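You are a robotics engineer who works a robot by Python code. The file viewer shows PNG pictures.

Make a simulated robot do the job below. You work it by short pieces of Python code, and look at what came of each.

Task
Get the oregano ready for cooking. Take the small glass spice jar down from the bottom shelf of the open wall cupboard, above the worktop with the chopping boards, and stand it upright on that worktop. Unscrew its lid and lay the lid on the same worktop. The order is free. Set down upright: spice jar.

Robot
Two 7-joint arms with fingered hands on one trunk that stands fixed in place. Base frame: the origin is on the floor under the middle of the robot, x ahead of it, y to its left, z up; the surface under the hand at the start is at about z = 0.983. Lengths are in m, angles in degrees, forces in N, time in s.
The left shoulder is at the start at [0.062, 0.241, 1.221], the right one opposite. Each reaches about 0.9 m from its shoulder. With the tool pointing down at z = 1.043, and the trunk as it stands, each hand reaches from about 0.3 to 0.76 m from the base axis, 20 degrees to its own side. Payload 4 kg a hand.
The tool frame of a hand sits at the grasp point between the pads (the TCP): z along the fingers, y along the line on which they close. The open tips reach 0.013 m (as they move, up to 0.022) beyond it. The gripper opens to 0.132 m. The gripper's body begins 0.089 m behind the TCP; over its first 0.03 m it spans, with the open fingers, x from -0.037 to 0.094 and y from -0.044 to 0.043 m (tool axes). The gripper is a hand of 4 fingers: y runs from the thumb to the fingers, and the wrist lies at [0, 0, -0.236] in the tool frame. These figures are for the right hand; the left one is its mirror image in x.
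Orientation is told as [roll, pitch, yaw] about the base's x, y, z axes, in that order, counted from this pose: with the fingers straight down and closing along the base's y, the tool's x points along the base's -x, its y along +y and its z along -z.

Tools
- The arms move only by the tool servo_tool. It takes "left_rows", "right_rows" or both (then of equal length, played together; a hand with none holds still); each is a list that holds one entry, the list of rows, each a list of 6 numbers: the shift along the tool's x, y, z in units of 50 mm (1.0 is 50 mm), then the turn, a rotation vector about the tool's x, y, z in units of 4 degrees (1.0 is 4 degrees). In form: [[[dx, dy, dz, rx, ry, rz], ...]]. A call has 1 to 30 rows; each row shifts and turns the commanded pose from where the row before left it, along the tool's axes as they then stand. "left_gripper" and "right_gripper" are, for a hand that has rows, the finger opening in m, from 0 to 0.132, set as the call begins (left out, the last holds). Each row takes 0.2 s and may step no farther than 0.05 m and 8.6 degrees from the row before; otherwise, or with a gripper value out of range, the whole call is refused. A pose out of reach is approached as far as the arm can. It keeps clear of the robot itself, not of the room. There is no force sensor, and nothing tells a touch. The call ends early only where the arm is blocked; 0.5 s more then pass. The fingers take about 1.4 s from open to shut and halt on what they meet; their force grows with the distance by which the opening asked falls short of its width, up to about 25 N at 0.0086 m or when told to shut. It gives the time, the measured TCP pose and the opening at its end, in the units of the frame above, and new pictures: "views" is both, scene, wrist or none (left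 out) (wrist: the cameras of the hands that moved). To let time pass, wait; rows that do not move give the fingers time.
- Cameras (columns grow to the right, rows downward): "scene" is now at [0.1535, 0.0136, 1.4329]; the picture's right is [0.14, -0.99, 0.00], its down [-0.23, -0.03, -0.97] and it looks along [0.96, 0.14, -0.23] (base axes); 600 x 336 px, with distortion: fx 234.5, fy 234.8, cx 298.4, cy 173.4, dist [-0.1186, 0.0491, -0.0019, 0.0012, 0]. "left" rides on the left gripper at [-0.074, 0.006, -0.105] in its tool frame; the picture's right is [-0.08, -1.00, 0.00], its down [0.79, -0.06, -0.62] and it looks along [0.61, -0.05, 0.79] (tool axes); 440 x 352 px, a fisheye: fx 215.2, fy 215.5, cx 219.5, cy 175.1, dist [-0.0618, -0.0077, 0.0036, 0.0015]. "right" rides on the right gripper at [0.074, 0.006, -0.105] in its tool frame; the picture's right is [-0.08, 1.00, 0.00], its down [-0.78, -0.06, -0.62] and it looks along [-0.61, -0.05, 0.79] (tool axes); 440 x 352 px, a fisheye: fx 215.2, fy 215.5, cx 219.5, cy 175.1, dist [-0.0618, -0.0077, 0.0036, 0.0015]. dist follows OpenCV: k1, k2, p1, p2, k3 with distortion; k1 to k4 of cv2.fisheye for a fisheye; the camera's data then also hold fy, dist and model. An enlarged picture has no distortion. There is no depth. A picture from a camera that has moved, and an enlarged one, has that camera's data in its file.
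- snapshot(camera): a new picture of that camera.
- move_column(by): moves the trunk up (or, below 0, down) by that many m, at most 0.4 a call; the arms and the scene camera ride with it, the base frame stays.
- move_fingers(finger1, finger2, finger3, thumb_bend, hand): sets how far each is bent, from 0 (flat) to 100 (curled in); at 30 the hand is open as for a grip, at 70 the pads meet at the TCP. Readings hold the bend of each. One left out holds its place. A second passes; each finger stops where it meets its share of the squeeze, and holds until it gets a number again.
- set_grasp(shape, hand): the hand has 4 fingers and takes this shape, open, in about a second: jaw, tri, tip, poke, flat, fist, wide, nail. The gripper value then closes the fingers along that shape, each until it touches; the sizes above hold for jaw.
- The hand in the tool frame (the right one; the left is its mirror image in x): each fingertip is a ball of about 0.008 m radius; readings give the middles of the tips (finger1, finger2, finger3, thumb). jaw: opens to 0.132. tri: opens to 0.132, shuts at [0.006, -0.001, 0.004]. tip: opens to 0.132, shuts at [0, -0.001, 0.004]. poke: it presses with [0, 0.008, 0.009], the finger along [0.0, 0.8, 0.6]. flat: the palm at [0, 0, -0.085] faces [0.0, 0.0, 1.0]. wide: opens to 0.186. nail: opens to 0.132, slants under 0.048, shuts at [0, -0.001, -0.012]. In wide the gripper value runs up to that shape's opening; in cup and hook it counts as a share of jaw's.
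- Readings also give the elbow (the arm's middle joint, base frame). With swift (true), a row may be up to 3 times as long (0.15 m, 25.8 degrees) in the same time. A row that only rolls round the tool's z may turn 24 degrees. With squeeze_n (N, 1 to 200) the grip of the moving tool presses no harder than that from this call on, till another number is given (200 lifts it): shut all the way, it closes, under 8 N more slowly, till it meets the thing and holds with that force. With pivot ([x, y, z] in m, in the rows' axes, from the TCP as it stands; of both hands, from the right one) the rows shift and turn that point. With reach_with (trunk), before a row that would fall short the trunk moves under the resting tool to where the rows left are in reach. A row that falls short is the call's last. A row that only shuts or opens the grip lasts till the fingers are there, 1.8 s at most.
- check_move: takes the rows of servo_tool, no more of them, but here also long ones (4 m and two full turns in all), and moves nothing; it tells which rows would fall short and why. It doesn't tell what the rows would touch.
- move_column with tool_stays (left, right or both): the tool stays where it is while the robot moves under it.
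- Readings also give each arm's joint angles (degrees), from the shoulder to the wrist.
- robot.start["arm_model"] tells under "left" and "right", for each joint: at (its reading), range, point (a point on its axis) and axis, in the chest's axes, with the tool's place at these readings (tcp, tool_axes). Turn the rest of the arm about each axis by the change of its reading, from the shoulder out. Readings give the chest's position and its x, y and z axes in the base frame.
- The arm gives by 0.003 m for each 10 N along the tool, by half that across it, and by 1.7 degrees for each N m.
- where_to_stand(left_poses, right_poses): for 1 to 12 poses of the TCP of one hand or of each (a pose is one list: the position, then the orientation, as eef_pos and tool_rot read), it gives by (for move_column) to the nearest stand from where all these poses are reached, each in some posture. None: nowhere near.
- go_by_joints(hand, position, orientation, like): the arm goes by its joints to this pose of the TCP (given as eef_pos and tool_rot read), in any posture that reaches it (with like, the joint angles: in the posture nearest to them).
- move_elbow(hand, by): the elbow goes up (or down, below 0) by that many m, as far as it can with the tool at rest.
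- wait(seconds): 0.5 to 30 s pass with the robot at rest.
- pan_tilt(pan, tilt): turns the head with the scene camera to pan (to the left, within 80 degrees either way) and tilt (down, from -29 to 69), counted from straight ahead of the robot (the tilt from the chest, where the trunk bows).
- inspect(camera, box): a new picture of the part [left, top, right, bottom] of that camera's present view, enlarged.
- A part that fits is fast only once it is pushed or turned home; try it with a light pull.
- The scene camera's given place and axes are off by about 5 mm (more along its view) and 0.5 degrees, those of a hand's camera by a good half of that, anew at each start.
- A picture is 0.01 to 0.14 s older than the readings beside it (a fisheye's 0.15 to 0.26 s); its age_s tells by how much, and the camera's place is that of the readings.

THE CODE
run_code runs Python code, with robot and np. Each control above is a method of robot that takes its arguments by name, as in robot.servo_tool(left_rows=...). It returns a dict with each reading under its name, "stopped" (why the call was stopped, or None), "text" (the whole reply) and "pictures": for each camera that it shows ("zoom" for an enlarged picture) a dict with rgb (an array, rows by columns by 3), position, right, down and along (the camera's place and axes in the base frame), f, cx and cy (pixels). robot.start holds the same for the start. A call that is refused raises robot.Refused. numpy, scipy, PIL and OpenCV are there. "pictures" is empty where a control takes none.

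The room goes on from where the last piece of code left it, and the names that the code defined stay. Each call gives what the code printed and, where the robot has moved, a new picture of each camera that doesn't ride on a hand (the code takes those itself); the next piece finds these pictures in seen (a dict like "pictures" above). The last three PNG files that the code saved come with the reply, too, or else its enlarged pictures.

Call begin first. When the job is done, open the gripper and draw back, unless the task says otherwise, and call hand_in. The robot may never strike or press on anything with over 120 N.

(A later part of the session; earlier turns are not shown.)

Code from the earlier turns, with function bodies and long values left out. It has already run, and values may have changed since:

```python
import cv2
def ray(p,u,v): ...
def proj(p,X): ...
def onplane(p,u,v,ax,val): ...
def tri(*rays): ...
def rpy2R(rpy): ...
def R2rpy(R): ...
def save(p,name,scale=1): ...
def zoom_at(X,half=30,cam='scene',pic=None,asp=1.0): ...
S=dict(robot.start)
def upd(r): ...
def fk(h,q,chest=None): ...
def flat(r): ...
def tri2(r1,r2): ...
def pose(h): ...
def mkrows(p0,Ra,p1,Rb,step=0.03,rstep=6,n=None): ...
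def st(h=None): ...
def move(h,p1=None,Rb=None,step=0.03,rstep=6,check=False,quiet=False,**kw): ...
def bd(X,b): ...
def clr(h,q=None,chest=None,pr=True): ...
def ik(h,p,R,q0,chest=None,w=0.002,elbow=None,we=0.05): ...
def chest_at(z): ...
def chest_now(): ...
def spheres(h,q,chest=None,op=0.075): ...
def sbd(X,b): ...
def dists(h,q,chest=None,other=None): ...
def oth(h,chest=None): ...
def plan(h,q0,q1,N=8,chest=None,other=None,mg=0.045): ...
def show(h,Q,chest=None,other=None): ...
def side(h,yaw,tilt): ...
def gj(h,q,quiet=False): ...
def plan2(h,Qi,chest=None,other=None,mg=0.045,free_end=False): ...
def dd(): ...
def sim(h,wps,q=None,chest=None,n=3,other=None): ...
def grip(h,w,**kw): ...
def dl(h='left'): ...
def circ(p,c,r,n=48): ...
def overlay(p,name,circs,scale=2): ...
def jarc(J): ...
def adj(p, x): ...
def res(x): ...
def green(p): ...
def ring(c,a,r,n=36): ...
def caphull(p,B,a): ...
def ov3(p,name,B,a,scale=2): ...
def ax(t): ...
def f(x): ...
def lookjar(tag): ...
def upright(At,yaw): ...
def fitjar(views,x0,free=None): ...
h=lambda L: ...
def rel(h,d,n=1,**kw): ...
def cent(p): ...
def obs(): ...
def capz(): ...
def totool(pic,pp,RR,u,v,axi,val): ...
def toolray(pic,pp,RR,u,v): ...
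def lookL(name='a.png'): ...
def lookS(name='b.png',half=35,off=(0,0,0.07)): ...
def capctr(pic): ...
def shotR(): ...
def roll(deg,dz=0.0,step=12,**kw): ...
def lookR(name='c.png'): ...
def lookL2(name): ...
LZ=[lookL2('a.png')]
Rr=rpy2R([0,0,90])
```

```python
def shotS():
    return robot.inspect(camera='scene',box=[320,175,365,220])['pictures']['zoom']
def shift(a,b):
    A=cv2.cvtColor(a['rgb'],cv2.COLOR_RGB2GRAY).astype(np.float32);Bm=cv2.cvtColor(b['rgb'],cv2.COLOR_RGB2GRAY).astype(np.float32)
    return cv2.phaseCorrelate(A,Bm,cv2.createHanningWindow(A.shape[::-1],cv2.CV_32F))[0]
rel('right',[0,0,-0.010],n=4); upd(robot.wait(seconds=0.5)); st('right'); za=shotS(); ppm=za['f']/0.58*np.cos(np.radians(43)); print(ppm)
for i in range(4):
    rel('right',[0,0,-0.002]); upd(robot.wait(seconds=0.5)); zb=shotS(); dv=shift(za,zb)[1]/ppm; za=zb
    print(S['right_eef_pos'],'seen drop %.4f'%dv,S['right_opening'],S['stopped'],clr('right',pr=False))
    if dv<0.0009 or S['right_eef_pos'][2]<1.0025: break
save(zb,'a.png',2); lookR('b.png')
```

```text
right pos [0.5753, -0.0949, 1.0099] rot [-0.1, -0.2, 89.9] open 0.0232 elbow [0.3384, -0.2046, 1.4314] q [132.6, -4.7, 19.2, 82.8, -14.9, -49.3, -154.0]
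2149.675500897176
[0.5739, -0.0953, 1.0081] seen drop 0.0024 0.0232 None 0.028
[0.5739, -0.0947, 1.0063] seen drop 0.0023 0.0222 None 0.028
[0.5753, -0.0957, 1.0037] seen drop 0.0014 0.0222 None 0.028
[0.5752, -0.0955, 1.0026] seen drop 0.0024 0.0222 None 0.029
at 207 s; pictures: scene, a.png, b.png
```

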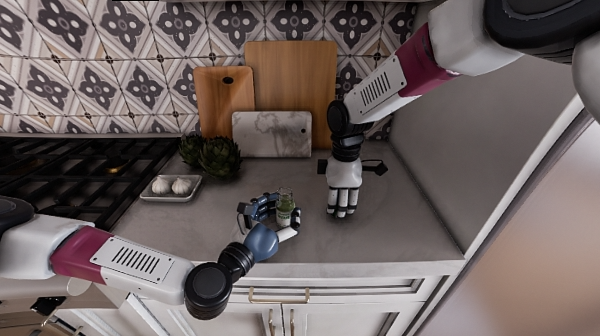

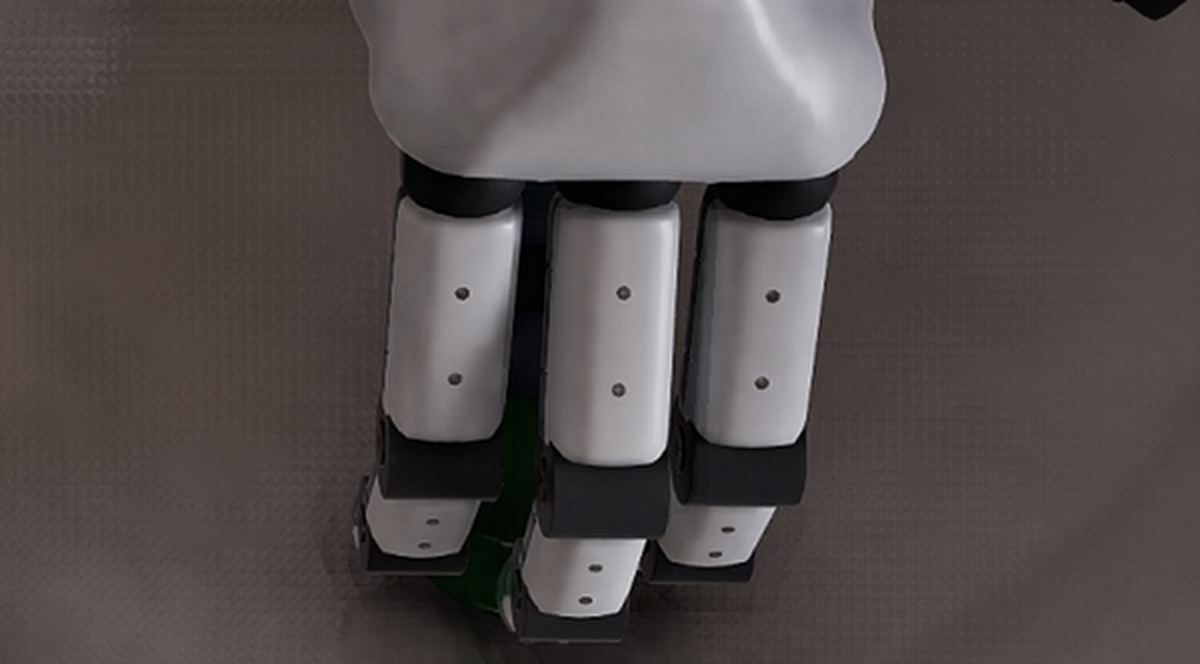

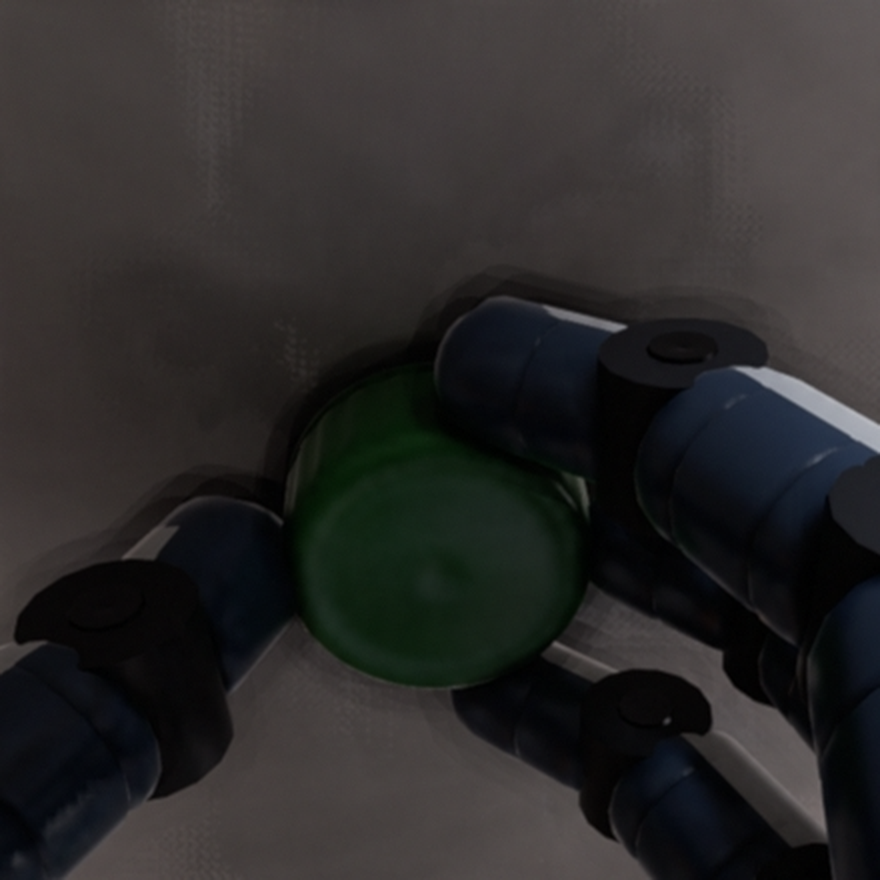

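```python
for i in range(2):
    rel('right',[0,0,-0.0015]); upd(robot.wait(seconds=0.5)); zb=shotS(); dv=shift(za,zb)[1]/ppm; za=zb
    print(S['right_eef_pos'],'seen drop %.4f'%dv,S['right_opening'],S['stopped'])
    if dv<0.0009: break
grip('right',0.0,squeeze_n=3)
grip('right',0.048); grip('right',0.068); lookR('a.png')
rel('right',[0,0,0.03],n=4); dl('right'); clr('right')
rel('right',[0,0,0.05],n=3); dl('right'); clr('right')
lookS('b.png',half=45,off=(0.02,-0.07,0.04))
```

```text
[0.5753, -0.0963, 1.0011] seen drop 0.0017 0.0225 None
[0.5769, -0.0959, 0.9997] seen drop 0.0004 0.0225 None
right open 0.0222 bend [70.0, 60.0, 70.0, 60.0] tips [[0.0224, 0.01, 0.0049], [0.0006, 0.0244, 0.005], [-0.0234, 0.0065, 0.0061], [0.0007, -0.0274, 0.0036]]
right open 0.0497 bend [55.0, 55.0, 55.0, 55.0] tips [[0.0231, 0.033, 0.0051], [0.0, 0.032, 0.004], [-0.0226, 0.0327, 0.0042], [-0.0002, -0.0343, 0.003]]
right open 0.0668 bend [50.0, 50.0, 50.0, 50.0] tips [[0.0231, 0.0407, 0.0051], [0.0004, 0.0419, 0.0048], [-0.023, 0.0407, 0.0047], [0.0004, -0.0434, 0.0039]]
   right [0.5755, -0.0963, 1.0278] el [0.3327, -0.2091, 1.4367] q [134.3, -3.9, 19.8, 82.7, -15.1, -51.3, -154.0] d [0.006 0.11  0.02 ] 
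  clr right [(0.023, 'elbow', 'Rdoor'), (0.041, 'fore0', 'Rdoor'), (0.048, 'upper', 'Rdoor')]
   right [0.5763, -0.0963, 1.0786] el [0.3168, -0.2091, 1.4612] q [139.2, -3.4, 20.4, 80.9, -13.1, -57.6, -155.5] d [0.021 0.102 0.033] 
  clr right [(0.021, 'elbow', 'Rdoor'), (0.039, 'fore0', 'Rdoor'), (0.046, 'upper', 'Rdoor')]
at 214 s; pictures: scene, a.png, b.png
```

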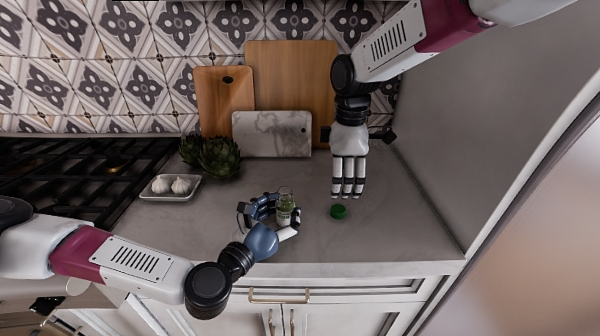

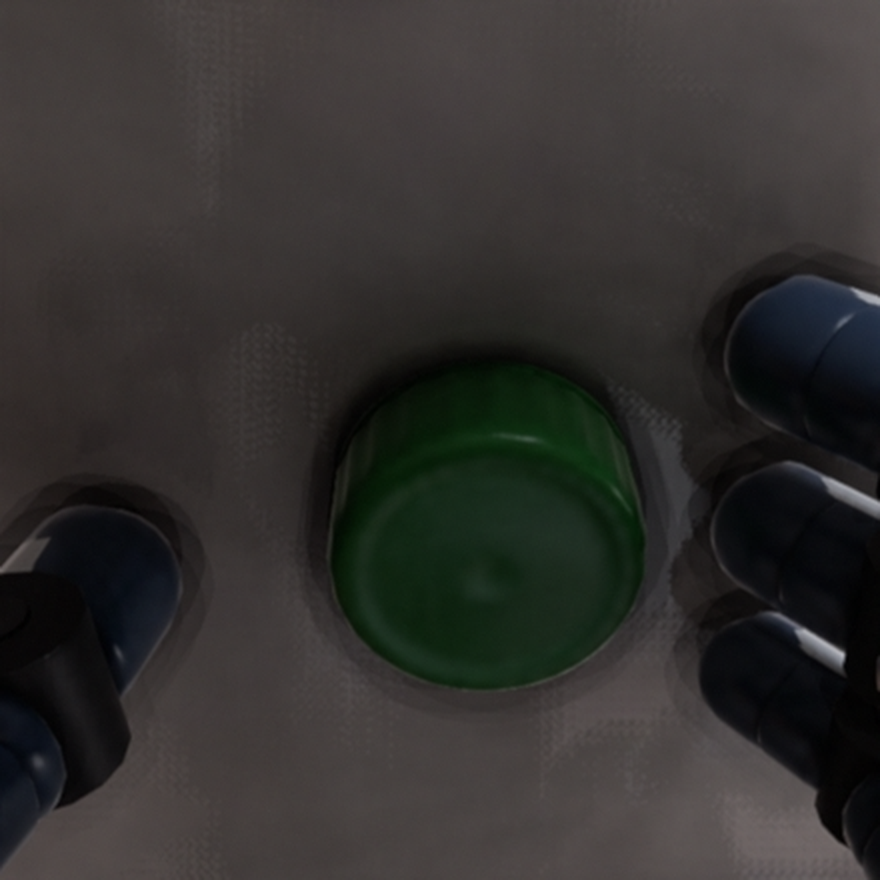

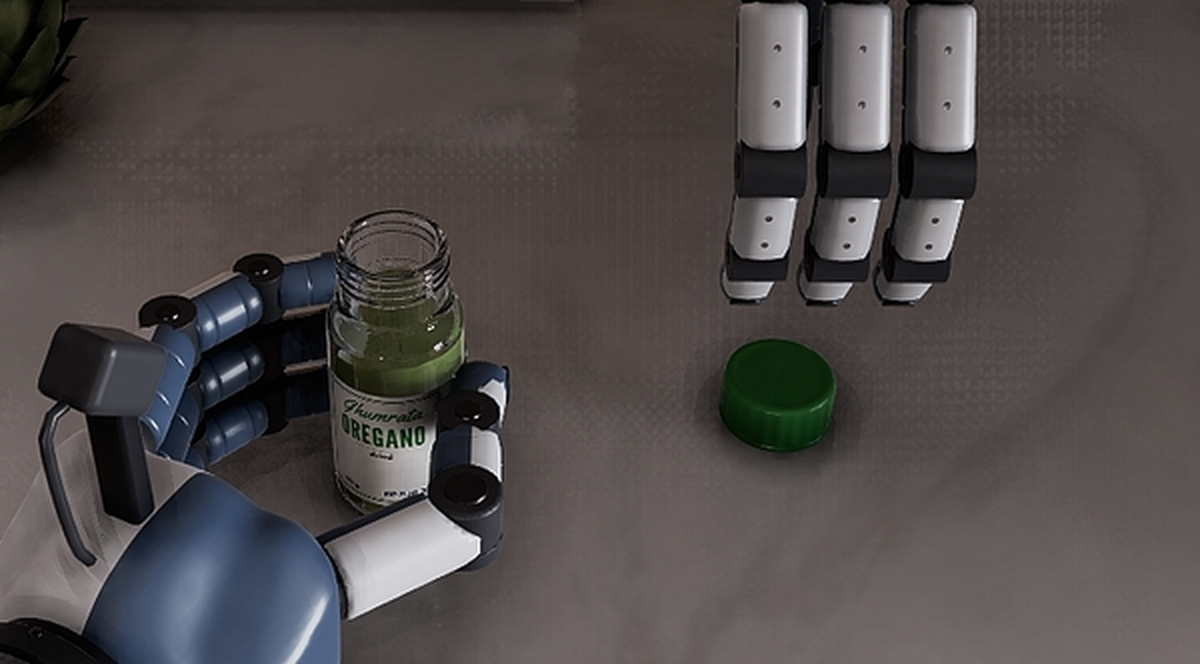

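```python
upd(robot.move_elbow(hand='right',by=0.02)); dl('right')
for pp in ([0.56,-0.095,1.14],[0.55,-0.10,1.20]):
    move('right',pp,Rr,step=0.02,quiet=True); dl('right'); c=clr('right')
    if S['stopped'] or c<0.015: break
grip('left',0.0,squeeze_n=2.5); grip('left',0.05); grip('left',0.075); grip('left',0.11)
lookL('a.png')
sim('left',[([0.49,0.064,1.06],side('left',-32,8)),([0.48,0.10,1.16],side('left',-40,15)),([0.52,0.17,1.22],side('left',-35,15))],other=oth('left'))
```

```text
right [0.5762, -0.096, 1.0785] el [0.3168, -0.2091, 1.4612] q [139.1, -3.4, 20.4, 80.9, -13.1, -57.6, -155.5] d [0.021 0.103 0.033] 
   right [0.5596, -0.0936, 1.1399] el [0.2864, -0.2144, 1.4884] q [145.9, -2.5, 22.4, 81.2, -12.7, -64.1, -154.7] d [0.027 0.092 0.078] 
  clr right [(0.027, 'elbow', 'Rdoor'), (0.044, 'fore0', 'Rdoor'), (0.052, 'upper', 'Rdoor')]
   right [0.5495, -0.1017, 1.1998] el [0.2654, -0.2247, 1.5064] q [150.4, -0.4, 23.8, 78.5, -12.2, -72.2, -155.4] d [0.029 0.09  0.137] 
  clr right [(0.029, 'elbow', 'Rdoor'), (0.04, 'fore0', 'Rdoor'), (0.054, 'upper', 'Rdoor')]
left open 0.0381 bend [62.0, 61.0, 61.0, 56.0] tips [[-0.0233, 0.0223, 0.0058], [-0.0001, 0.0231, 0.0044], [0.0225, 0.0235, 0.0056], [-0.0001, -0.0327, 0.0042]]
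left open 0.0505 bend [55.0, 55.0, 55.0, 54.0] tips [[-0.0231, 0.0322, 0.0048], [0.0007, 0.0328, 0.0049], [0.0228, 0.0327, 0.0046], [0.0004, -0.0346, 0.0027]]
left open 0.0739 bend [48.0, 47.0, 47.0, 48.0] tips [[-0.0221, 0.0451, 0.0061], [-0.0002, 0.0443, 0.005], [0.0228, 0.0451, 0.0049], [0.0002, -0.046, 0.0028]]
left open 0.1097 bend [37.0, 37.0, 37.0, 37.0] tips [[-0.0232, 0.0617, 0.0054], [-0.0001, 0.0621, 0.0065], [0.0234, 0.0629, 0.0045], [-0.0005, -0.0648, 0.0045]]
[0.522 0.046 1.042] [ 84.  43.  63. 134. -31.  67.  18.] e0.000 el [0.322 0.456 1.175] d [0.018 0.116 0.131]
[0.506 0.055 1.051] [ 86.  47.  62. 138. -29.  65.  16.] e0.000 el [0.31  0.472 1.187] d [0.03  0.112 0.128]
[0.49  0.064 1.06 ] [ 88.  51.  61. 142. -27.  63.  15.] e0.000 el [0.296 0.488 1.198] d [0.039 0.109 0.128]
[0.487 0.076 1.093] [ 96.  57.  62. 144. -19.  53.  12.] e0.063 el [0.27  0.512 1.228] d [0.04  0.129 0.114]
[0.483 0.088 1.127] [ 98.  64.  71. 144.  -2.  40.   1.] e0.138 el [0.235 0.536 1.236] d [0.038 0.156 0.107]
[0.48 0.1  1.16] [ 98.  69.  83. 144.  23.  34. -18.] e0.129 el [0.208 0.551 1.239] d [0.059 0.169 0.109]
[0.493 0.123 1.18 ] [ 95.  73.  90. 144.  31.  36. -24.] e0.048 el [0.191 0.558 1.235] d [0.073 0.177 0.123]
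[0.507 0.147 1.2  ] [ 98.  75.  91. 143.  38.  36. -28.] e0.000 el [0.176 0.564 1.241] d [0.087 0.191 0.142]
[0.52 0.17 1.22] [102.  77.  91. 140.  46.  34. -34.] e0.000 el [0.163 0.568 1.247] d [0.102 0.213 0.164]
at 221 s; pictures: scene, a.png
```

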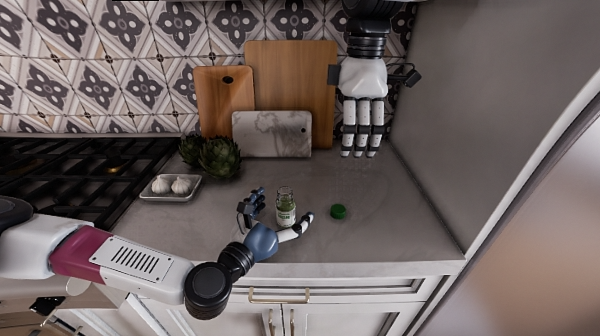

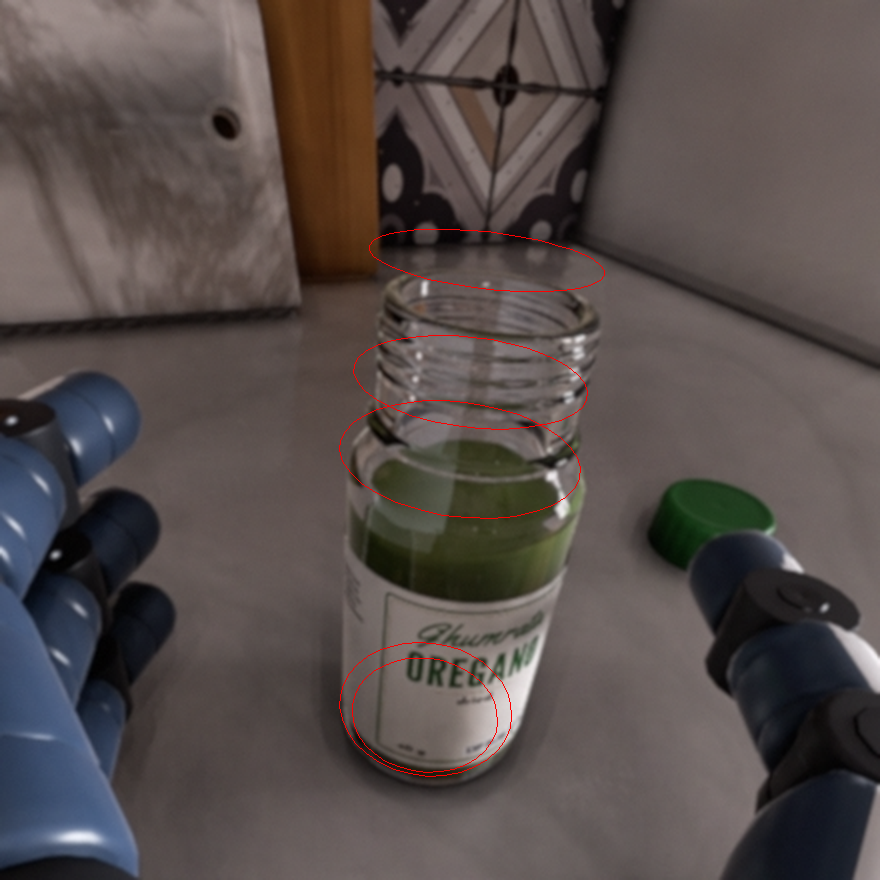

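```python
GQ=side('left',-27,5)
wps=[([0.530,0.041,1.09],GQ),([0.535,0.04,1.16],GQ),([0.60,0.16,1.22],side('left',-20,10))]
p0,Ra=pose('left'); rows=[]
for p1,Rb in wps:
    rows+=mkrows(p0,Ra,np.array(p1),Rb,0.02,4); p0,Ra=np.array(p1),Rb
r=robot.check_move(left_rows=[rows]); print(r['text'])
sim('left',wps,other=oth('left'),n=2)
```

```text
every row is in reach
left fingertips at the last pose, as now bent (base frame): [[0.628, 0.214, 1.242], [0.626, 0.216, 1.219], [0.621, 0.218, 1.197], [0.58, 0.097, 1.219]]
[0.534 0.039 1.062] [ 85.  41.  65. 133. -26.  69.  17.] e0.000 el [0.331 0.446 1.183] d [0.035 0.116 0.112]
[0.53  0.041 1.09 ] [ 89.  43.  67. 137. -20.  70.  14.] e0.000 el [0.33  0.452 1.203] d [0.039 0.11  0.088]
[0.532 0.04  1.125] [ 94.  43.  70. 139. -13.  69.  13.] e0.000 el [0.329 0.455 1.227] d [0.046 0.112 0.062]
[0.535 0.04  1.16 ] [ 99.  44.  72. 140.  -6.  68.  11.] e0.000 el [0.326 0.457 1.251] d [0.066 0.114 0.042]
[0.568 0.1   1.19 ] [107.  54.  73. 137.   4.  58.   7.] e0.000 el [0.282 0.499 1.276] d [0.067 0.157 0.101]
[0.6  0.16 1.22] [114.  61.  72. 132.  16.  49.  -0.] e0.000 el [0.243 0.524 1.292] d [0.097 0.208 0.155]
at 221 s; pictures: scene
```

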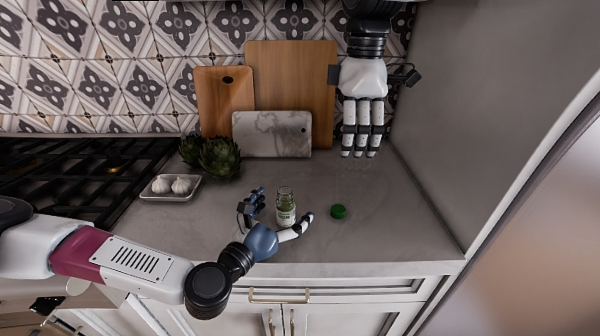

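```python
for p1,Rb in wps:
    move('left',p1,Rb,step=0.018,rstep=4,quiet=True); d=dl()
    if S['stopped'] or d<0.02: break
grip('left',0.13); grip('right',0.11)
upd(robot.wait(seconds=2)); dd()
lookS('a.png',half=38,off=(0.02,-0.06,0.04))
r=upd(robot.pan_tilt(pan=0,tilt=-10)); save(r['pictures']['scene'],'b.png',2)
r=upd(robot.pan_tilt(pan=0,tilt=45)); save(r['pictures']['scene'],'c.png',2)
```

```text
left [0.528, 0.0403, 1.0894] el [0.3322, 0.449, 1.2018] q [89.7, 42.3, 66.5, 137.0, -20.4, 70.2, 14.2] d [0.041 0.108 0.088] 
   left [0.537, 0.0383, 1.1607] el [0.3299, 0.4565, 1.2542] q [99.8, 43.4, 71.3, 139.5, -6.7, 68.3, 12.1] d [0.068 0.113 0.04 ] 
   left [0.5978, 0.1621, 1.2199] el [0.2417, 0.532, 1.2936] q [115.4, 61.0, 70.5, 132.9, 16.3, 49.0, 0.5] d [0.095 0.206 0.156] 
left open 0.1306 bend [30.0, 31.0, 31.0, 31.0] tips [[-0.0238, 0.0735, 0.0052], [0.0008, 0.0734, 0.0063], [0.0228, 0.073, 0.0053], [-0.0004, -0.0758, 0.0041]]
right open 0.1102 bend [37.0, 37.0, 37.0, 37.0] tips [[0.0237, 0.0634, 0.0056], [0.0008, 0.0628, 0.0052], [-0.0225, 0.0631, 0.0059], [0.0007, -0.0642, 0.0043]]
  chest [0.0406, 0.0006, 1.2278] 2.3 travel [-0.241, 0.11]
   left [0.5979, 0.1618, 1.2196] el [0.2417, 0.532, 1.2936] q [115.4, 60.9, 70.5, 133.0, 16.2, 49.2, 0.6] d [0.095 0.205 0.156]
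   right [0.5497, -0.1017, 1.1996] el [0.2633, -0.227, 1.5014] q [150.5, -0.4, 23.8, 78.4, -12.2, -72.4, -155.4] d [0.029 0.09  0.156]
at 232 s; pictures: scene, a.png, b.png, c.png
```

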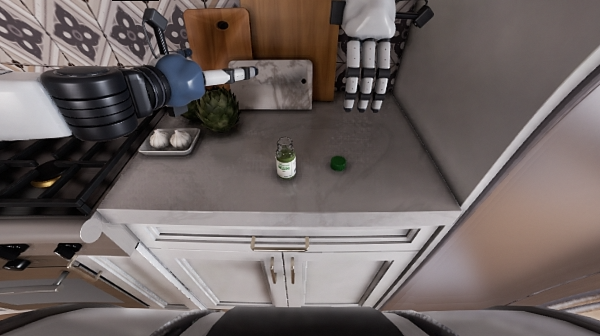

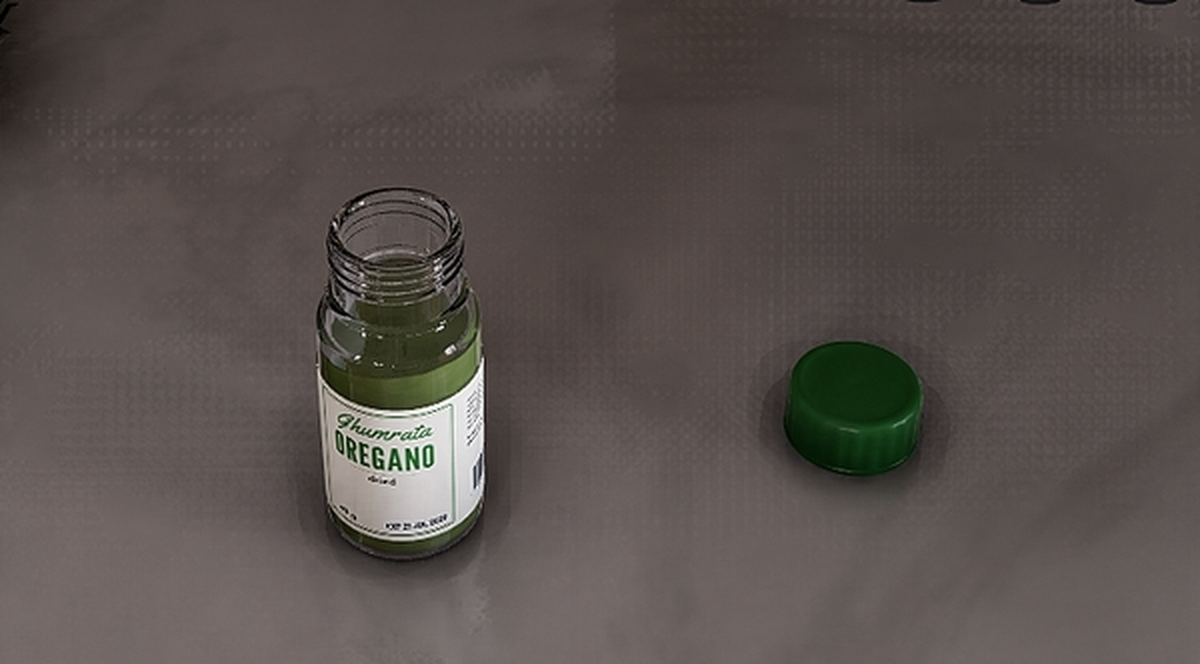

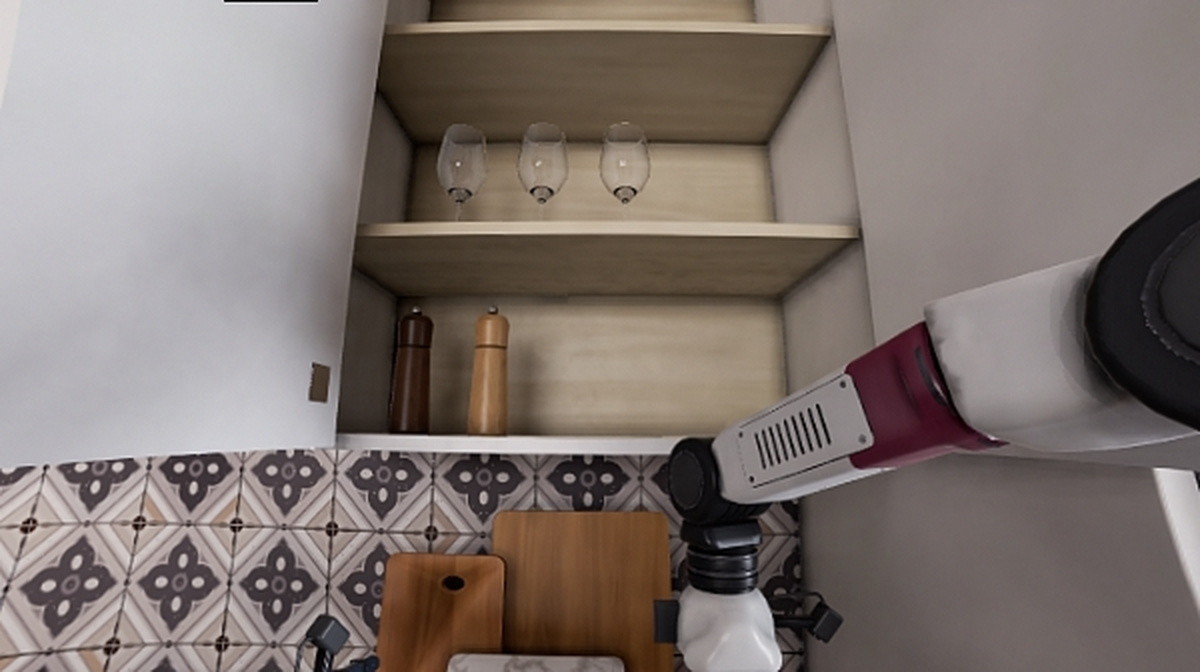

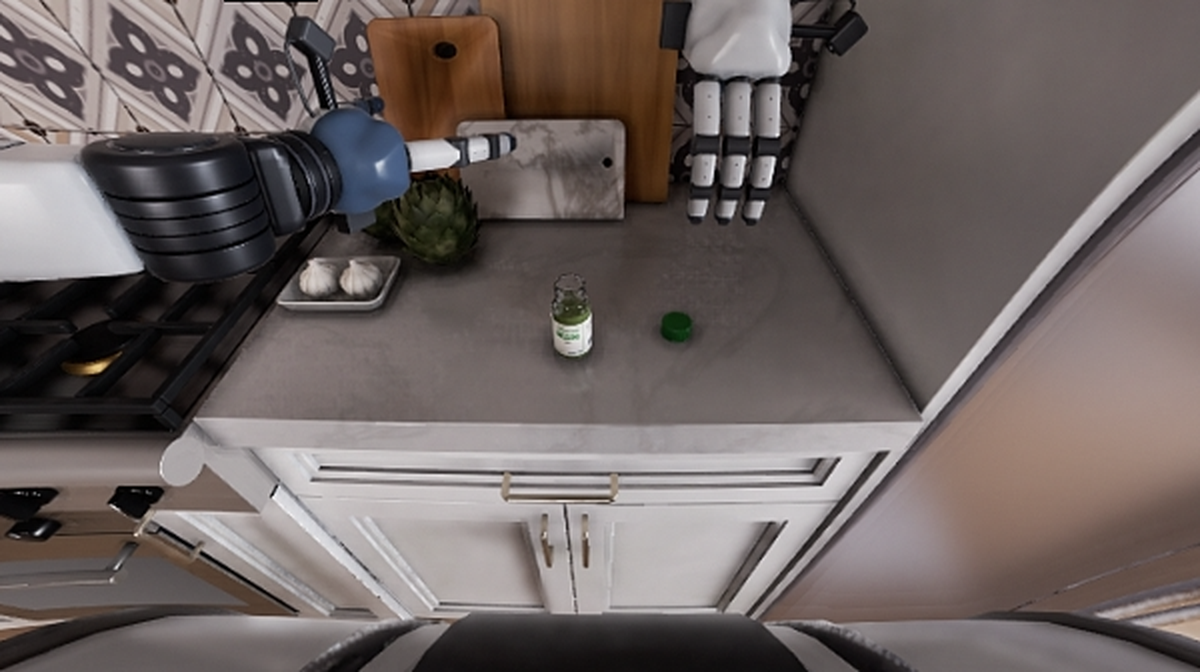

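Request:
hand_in()

```text
Handed in.
```

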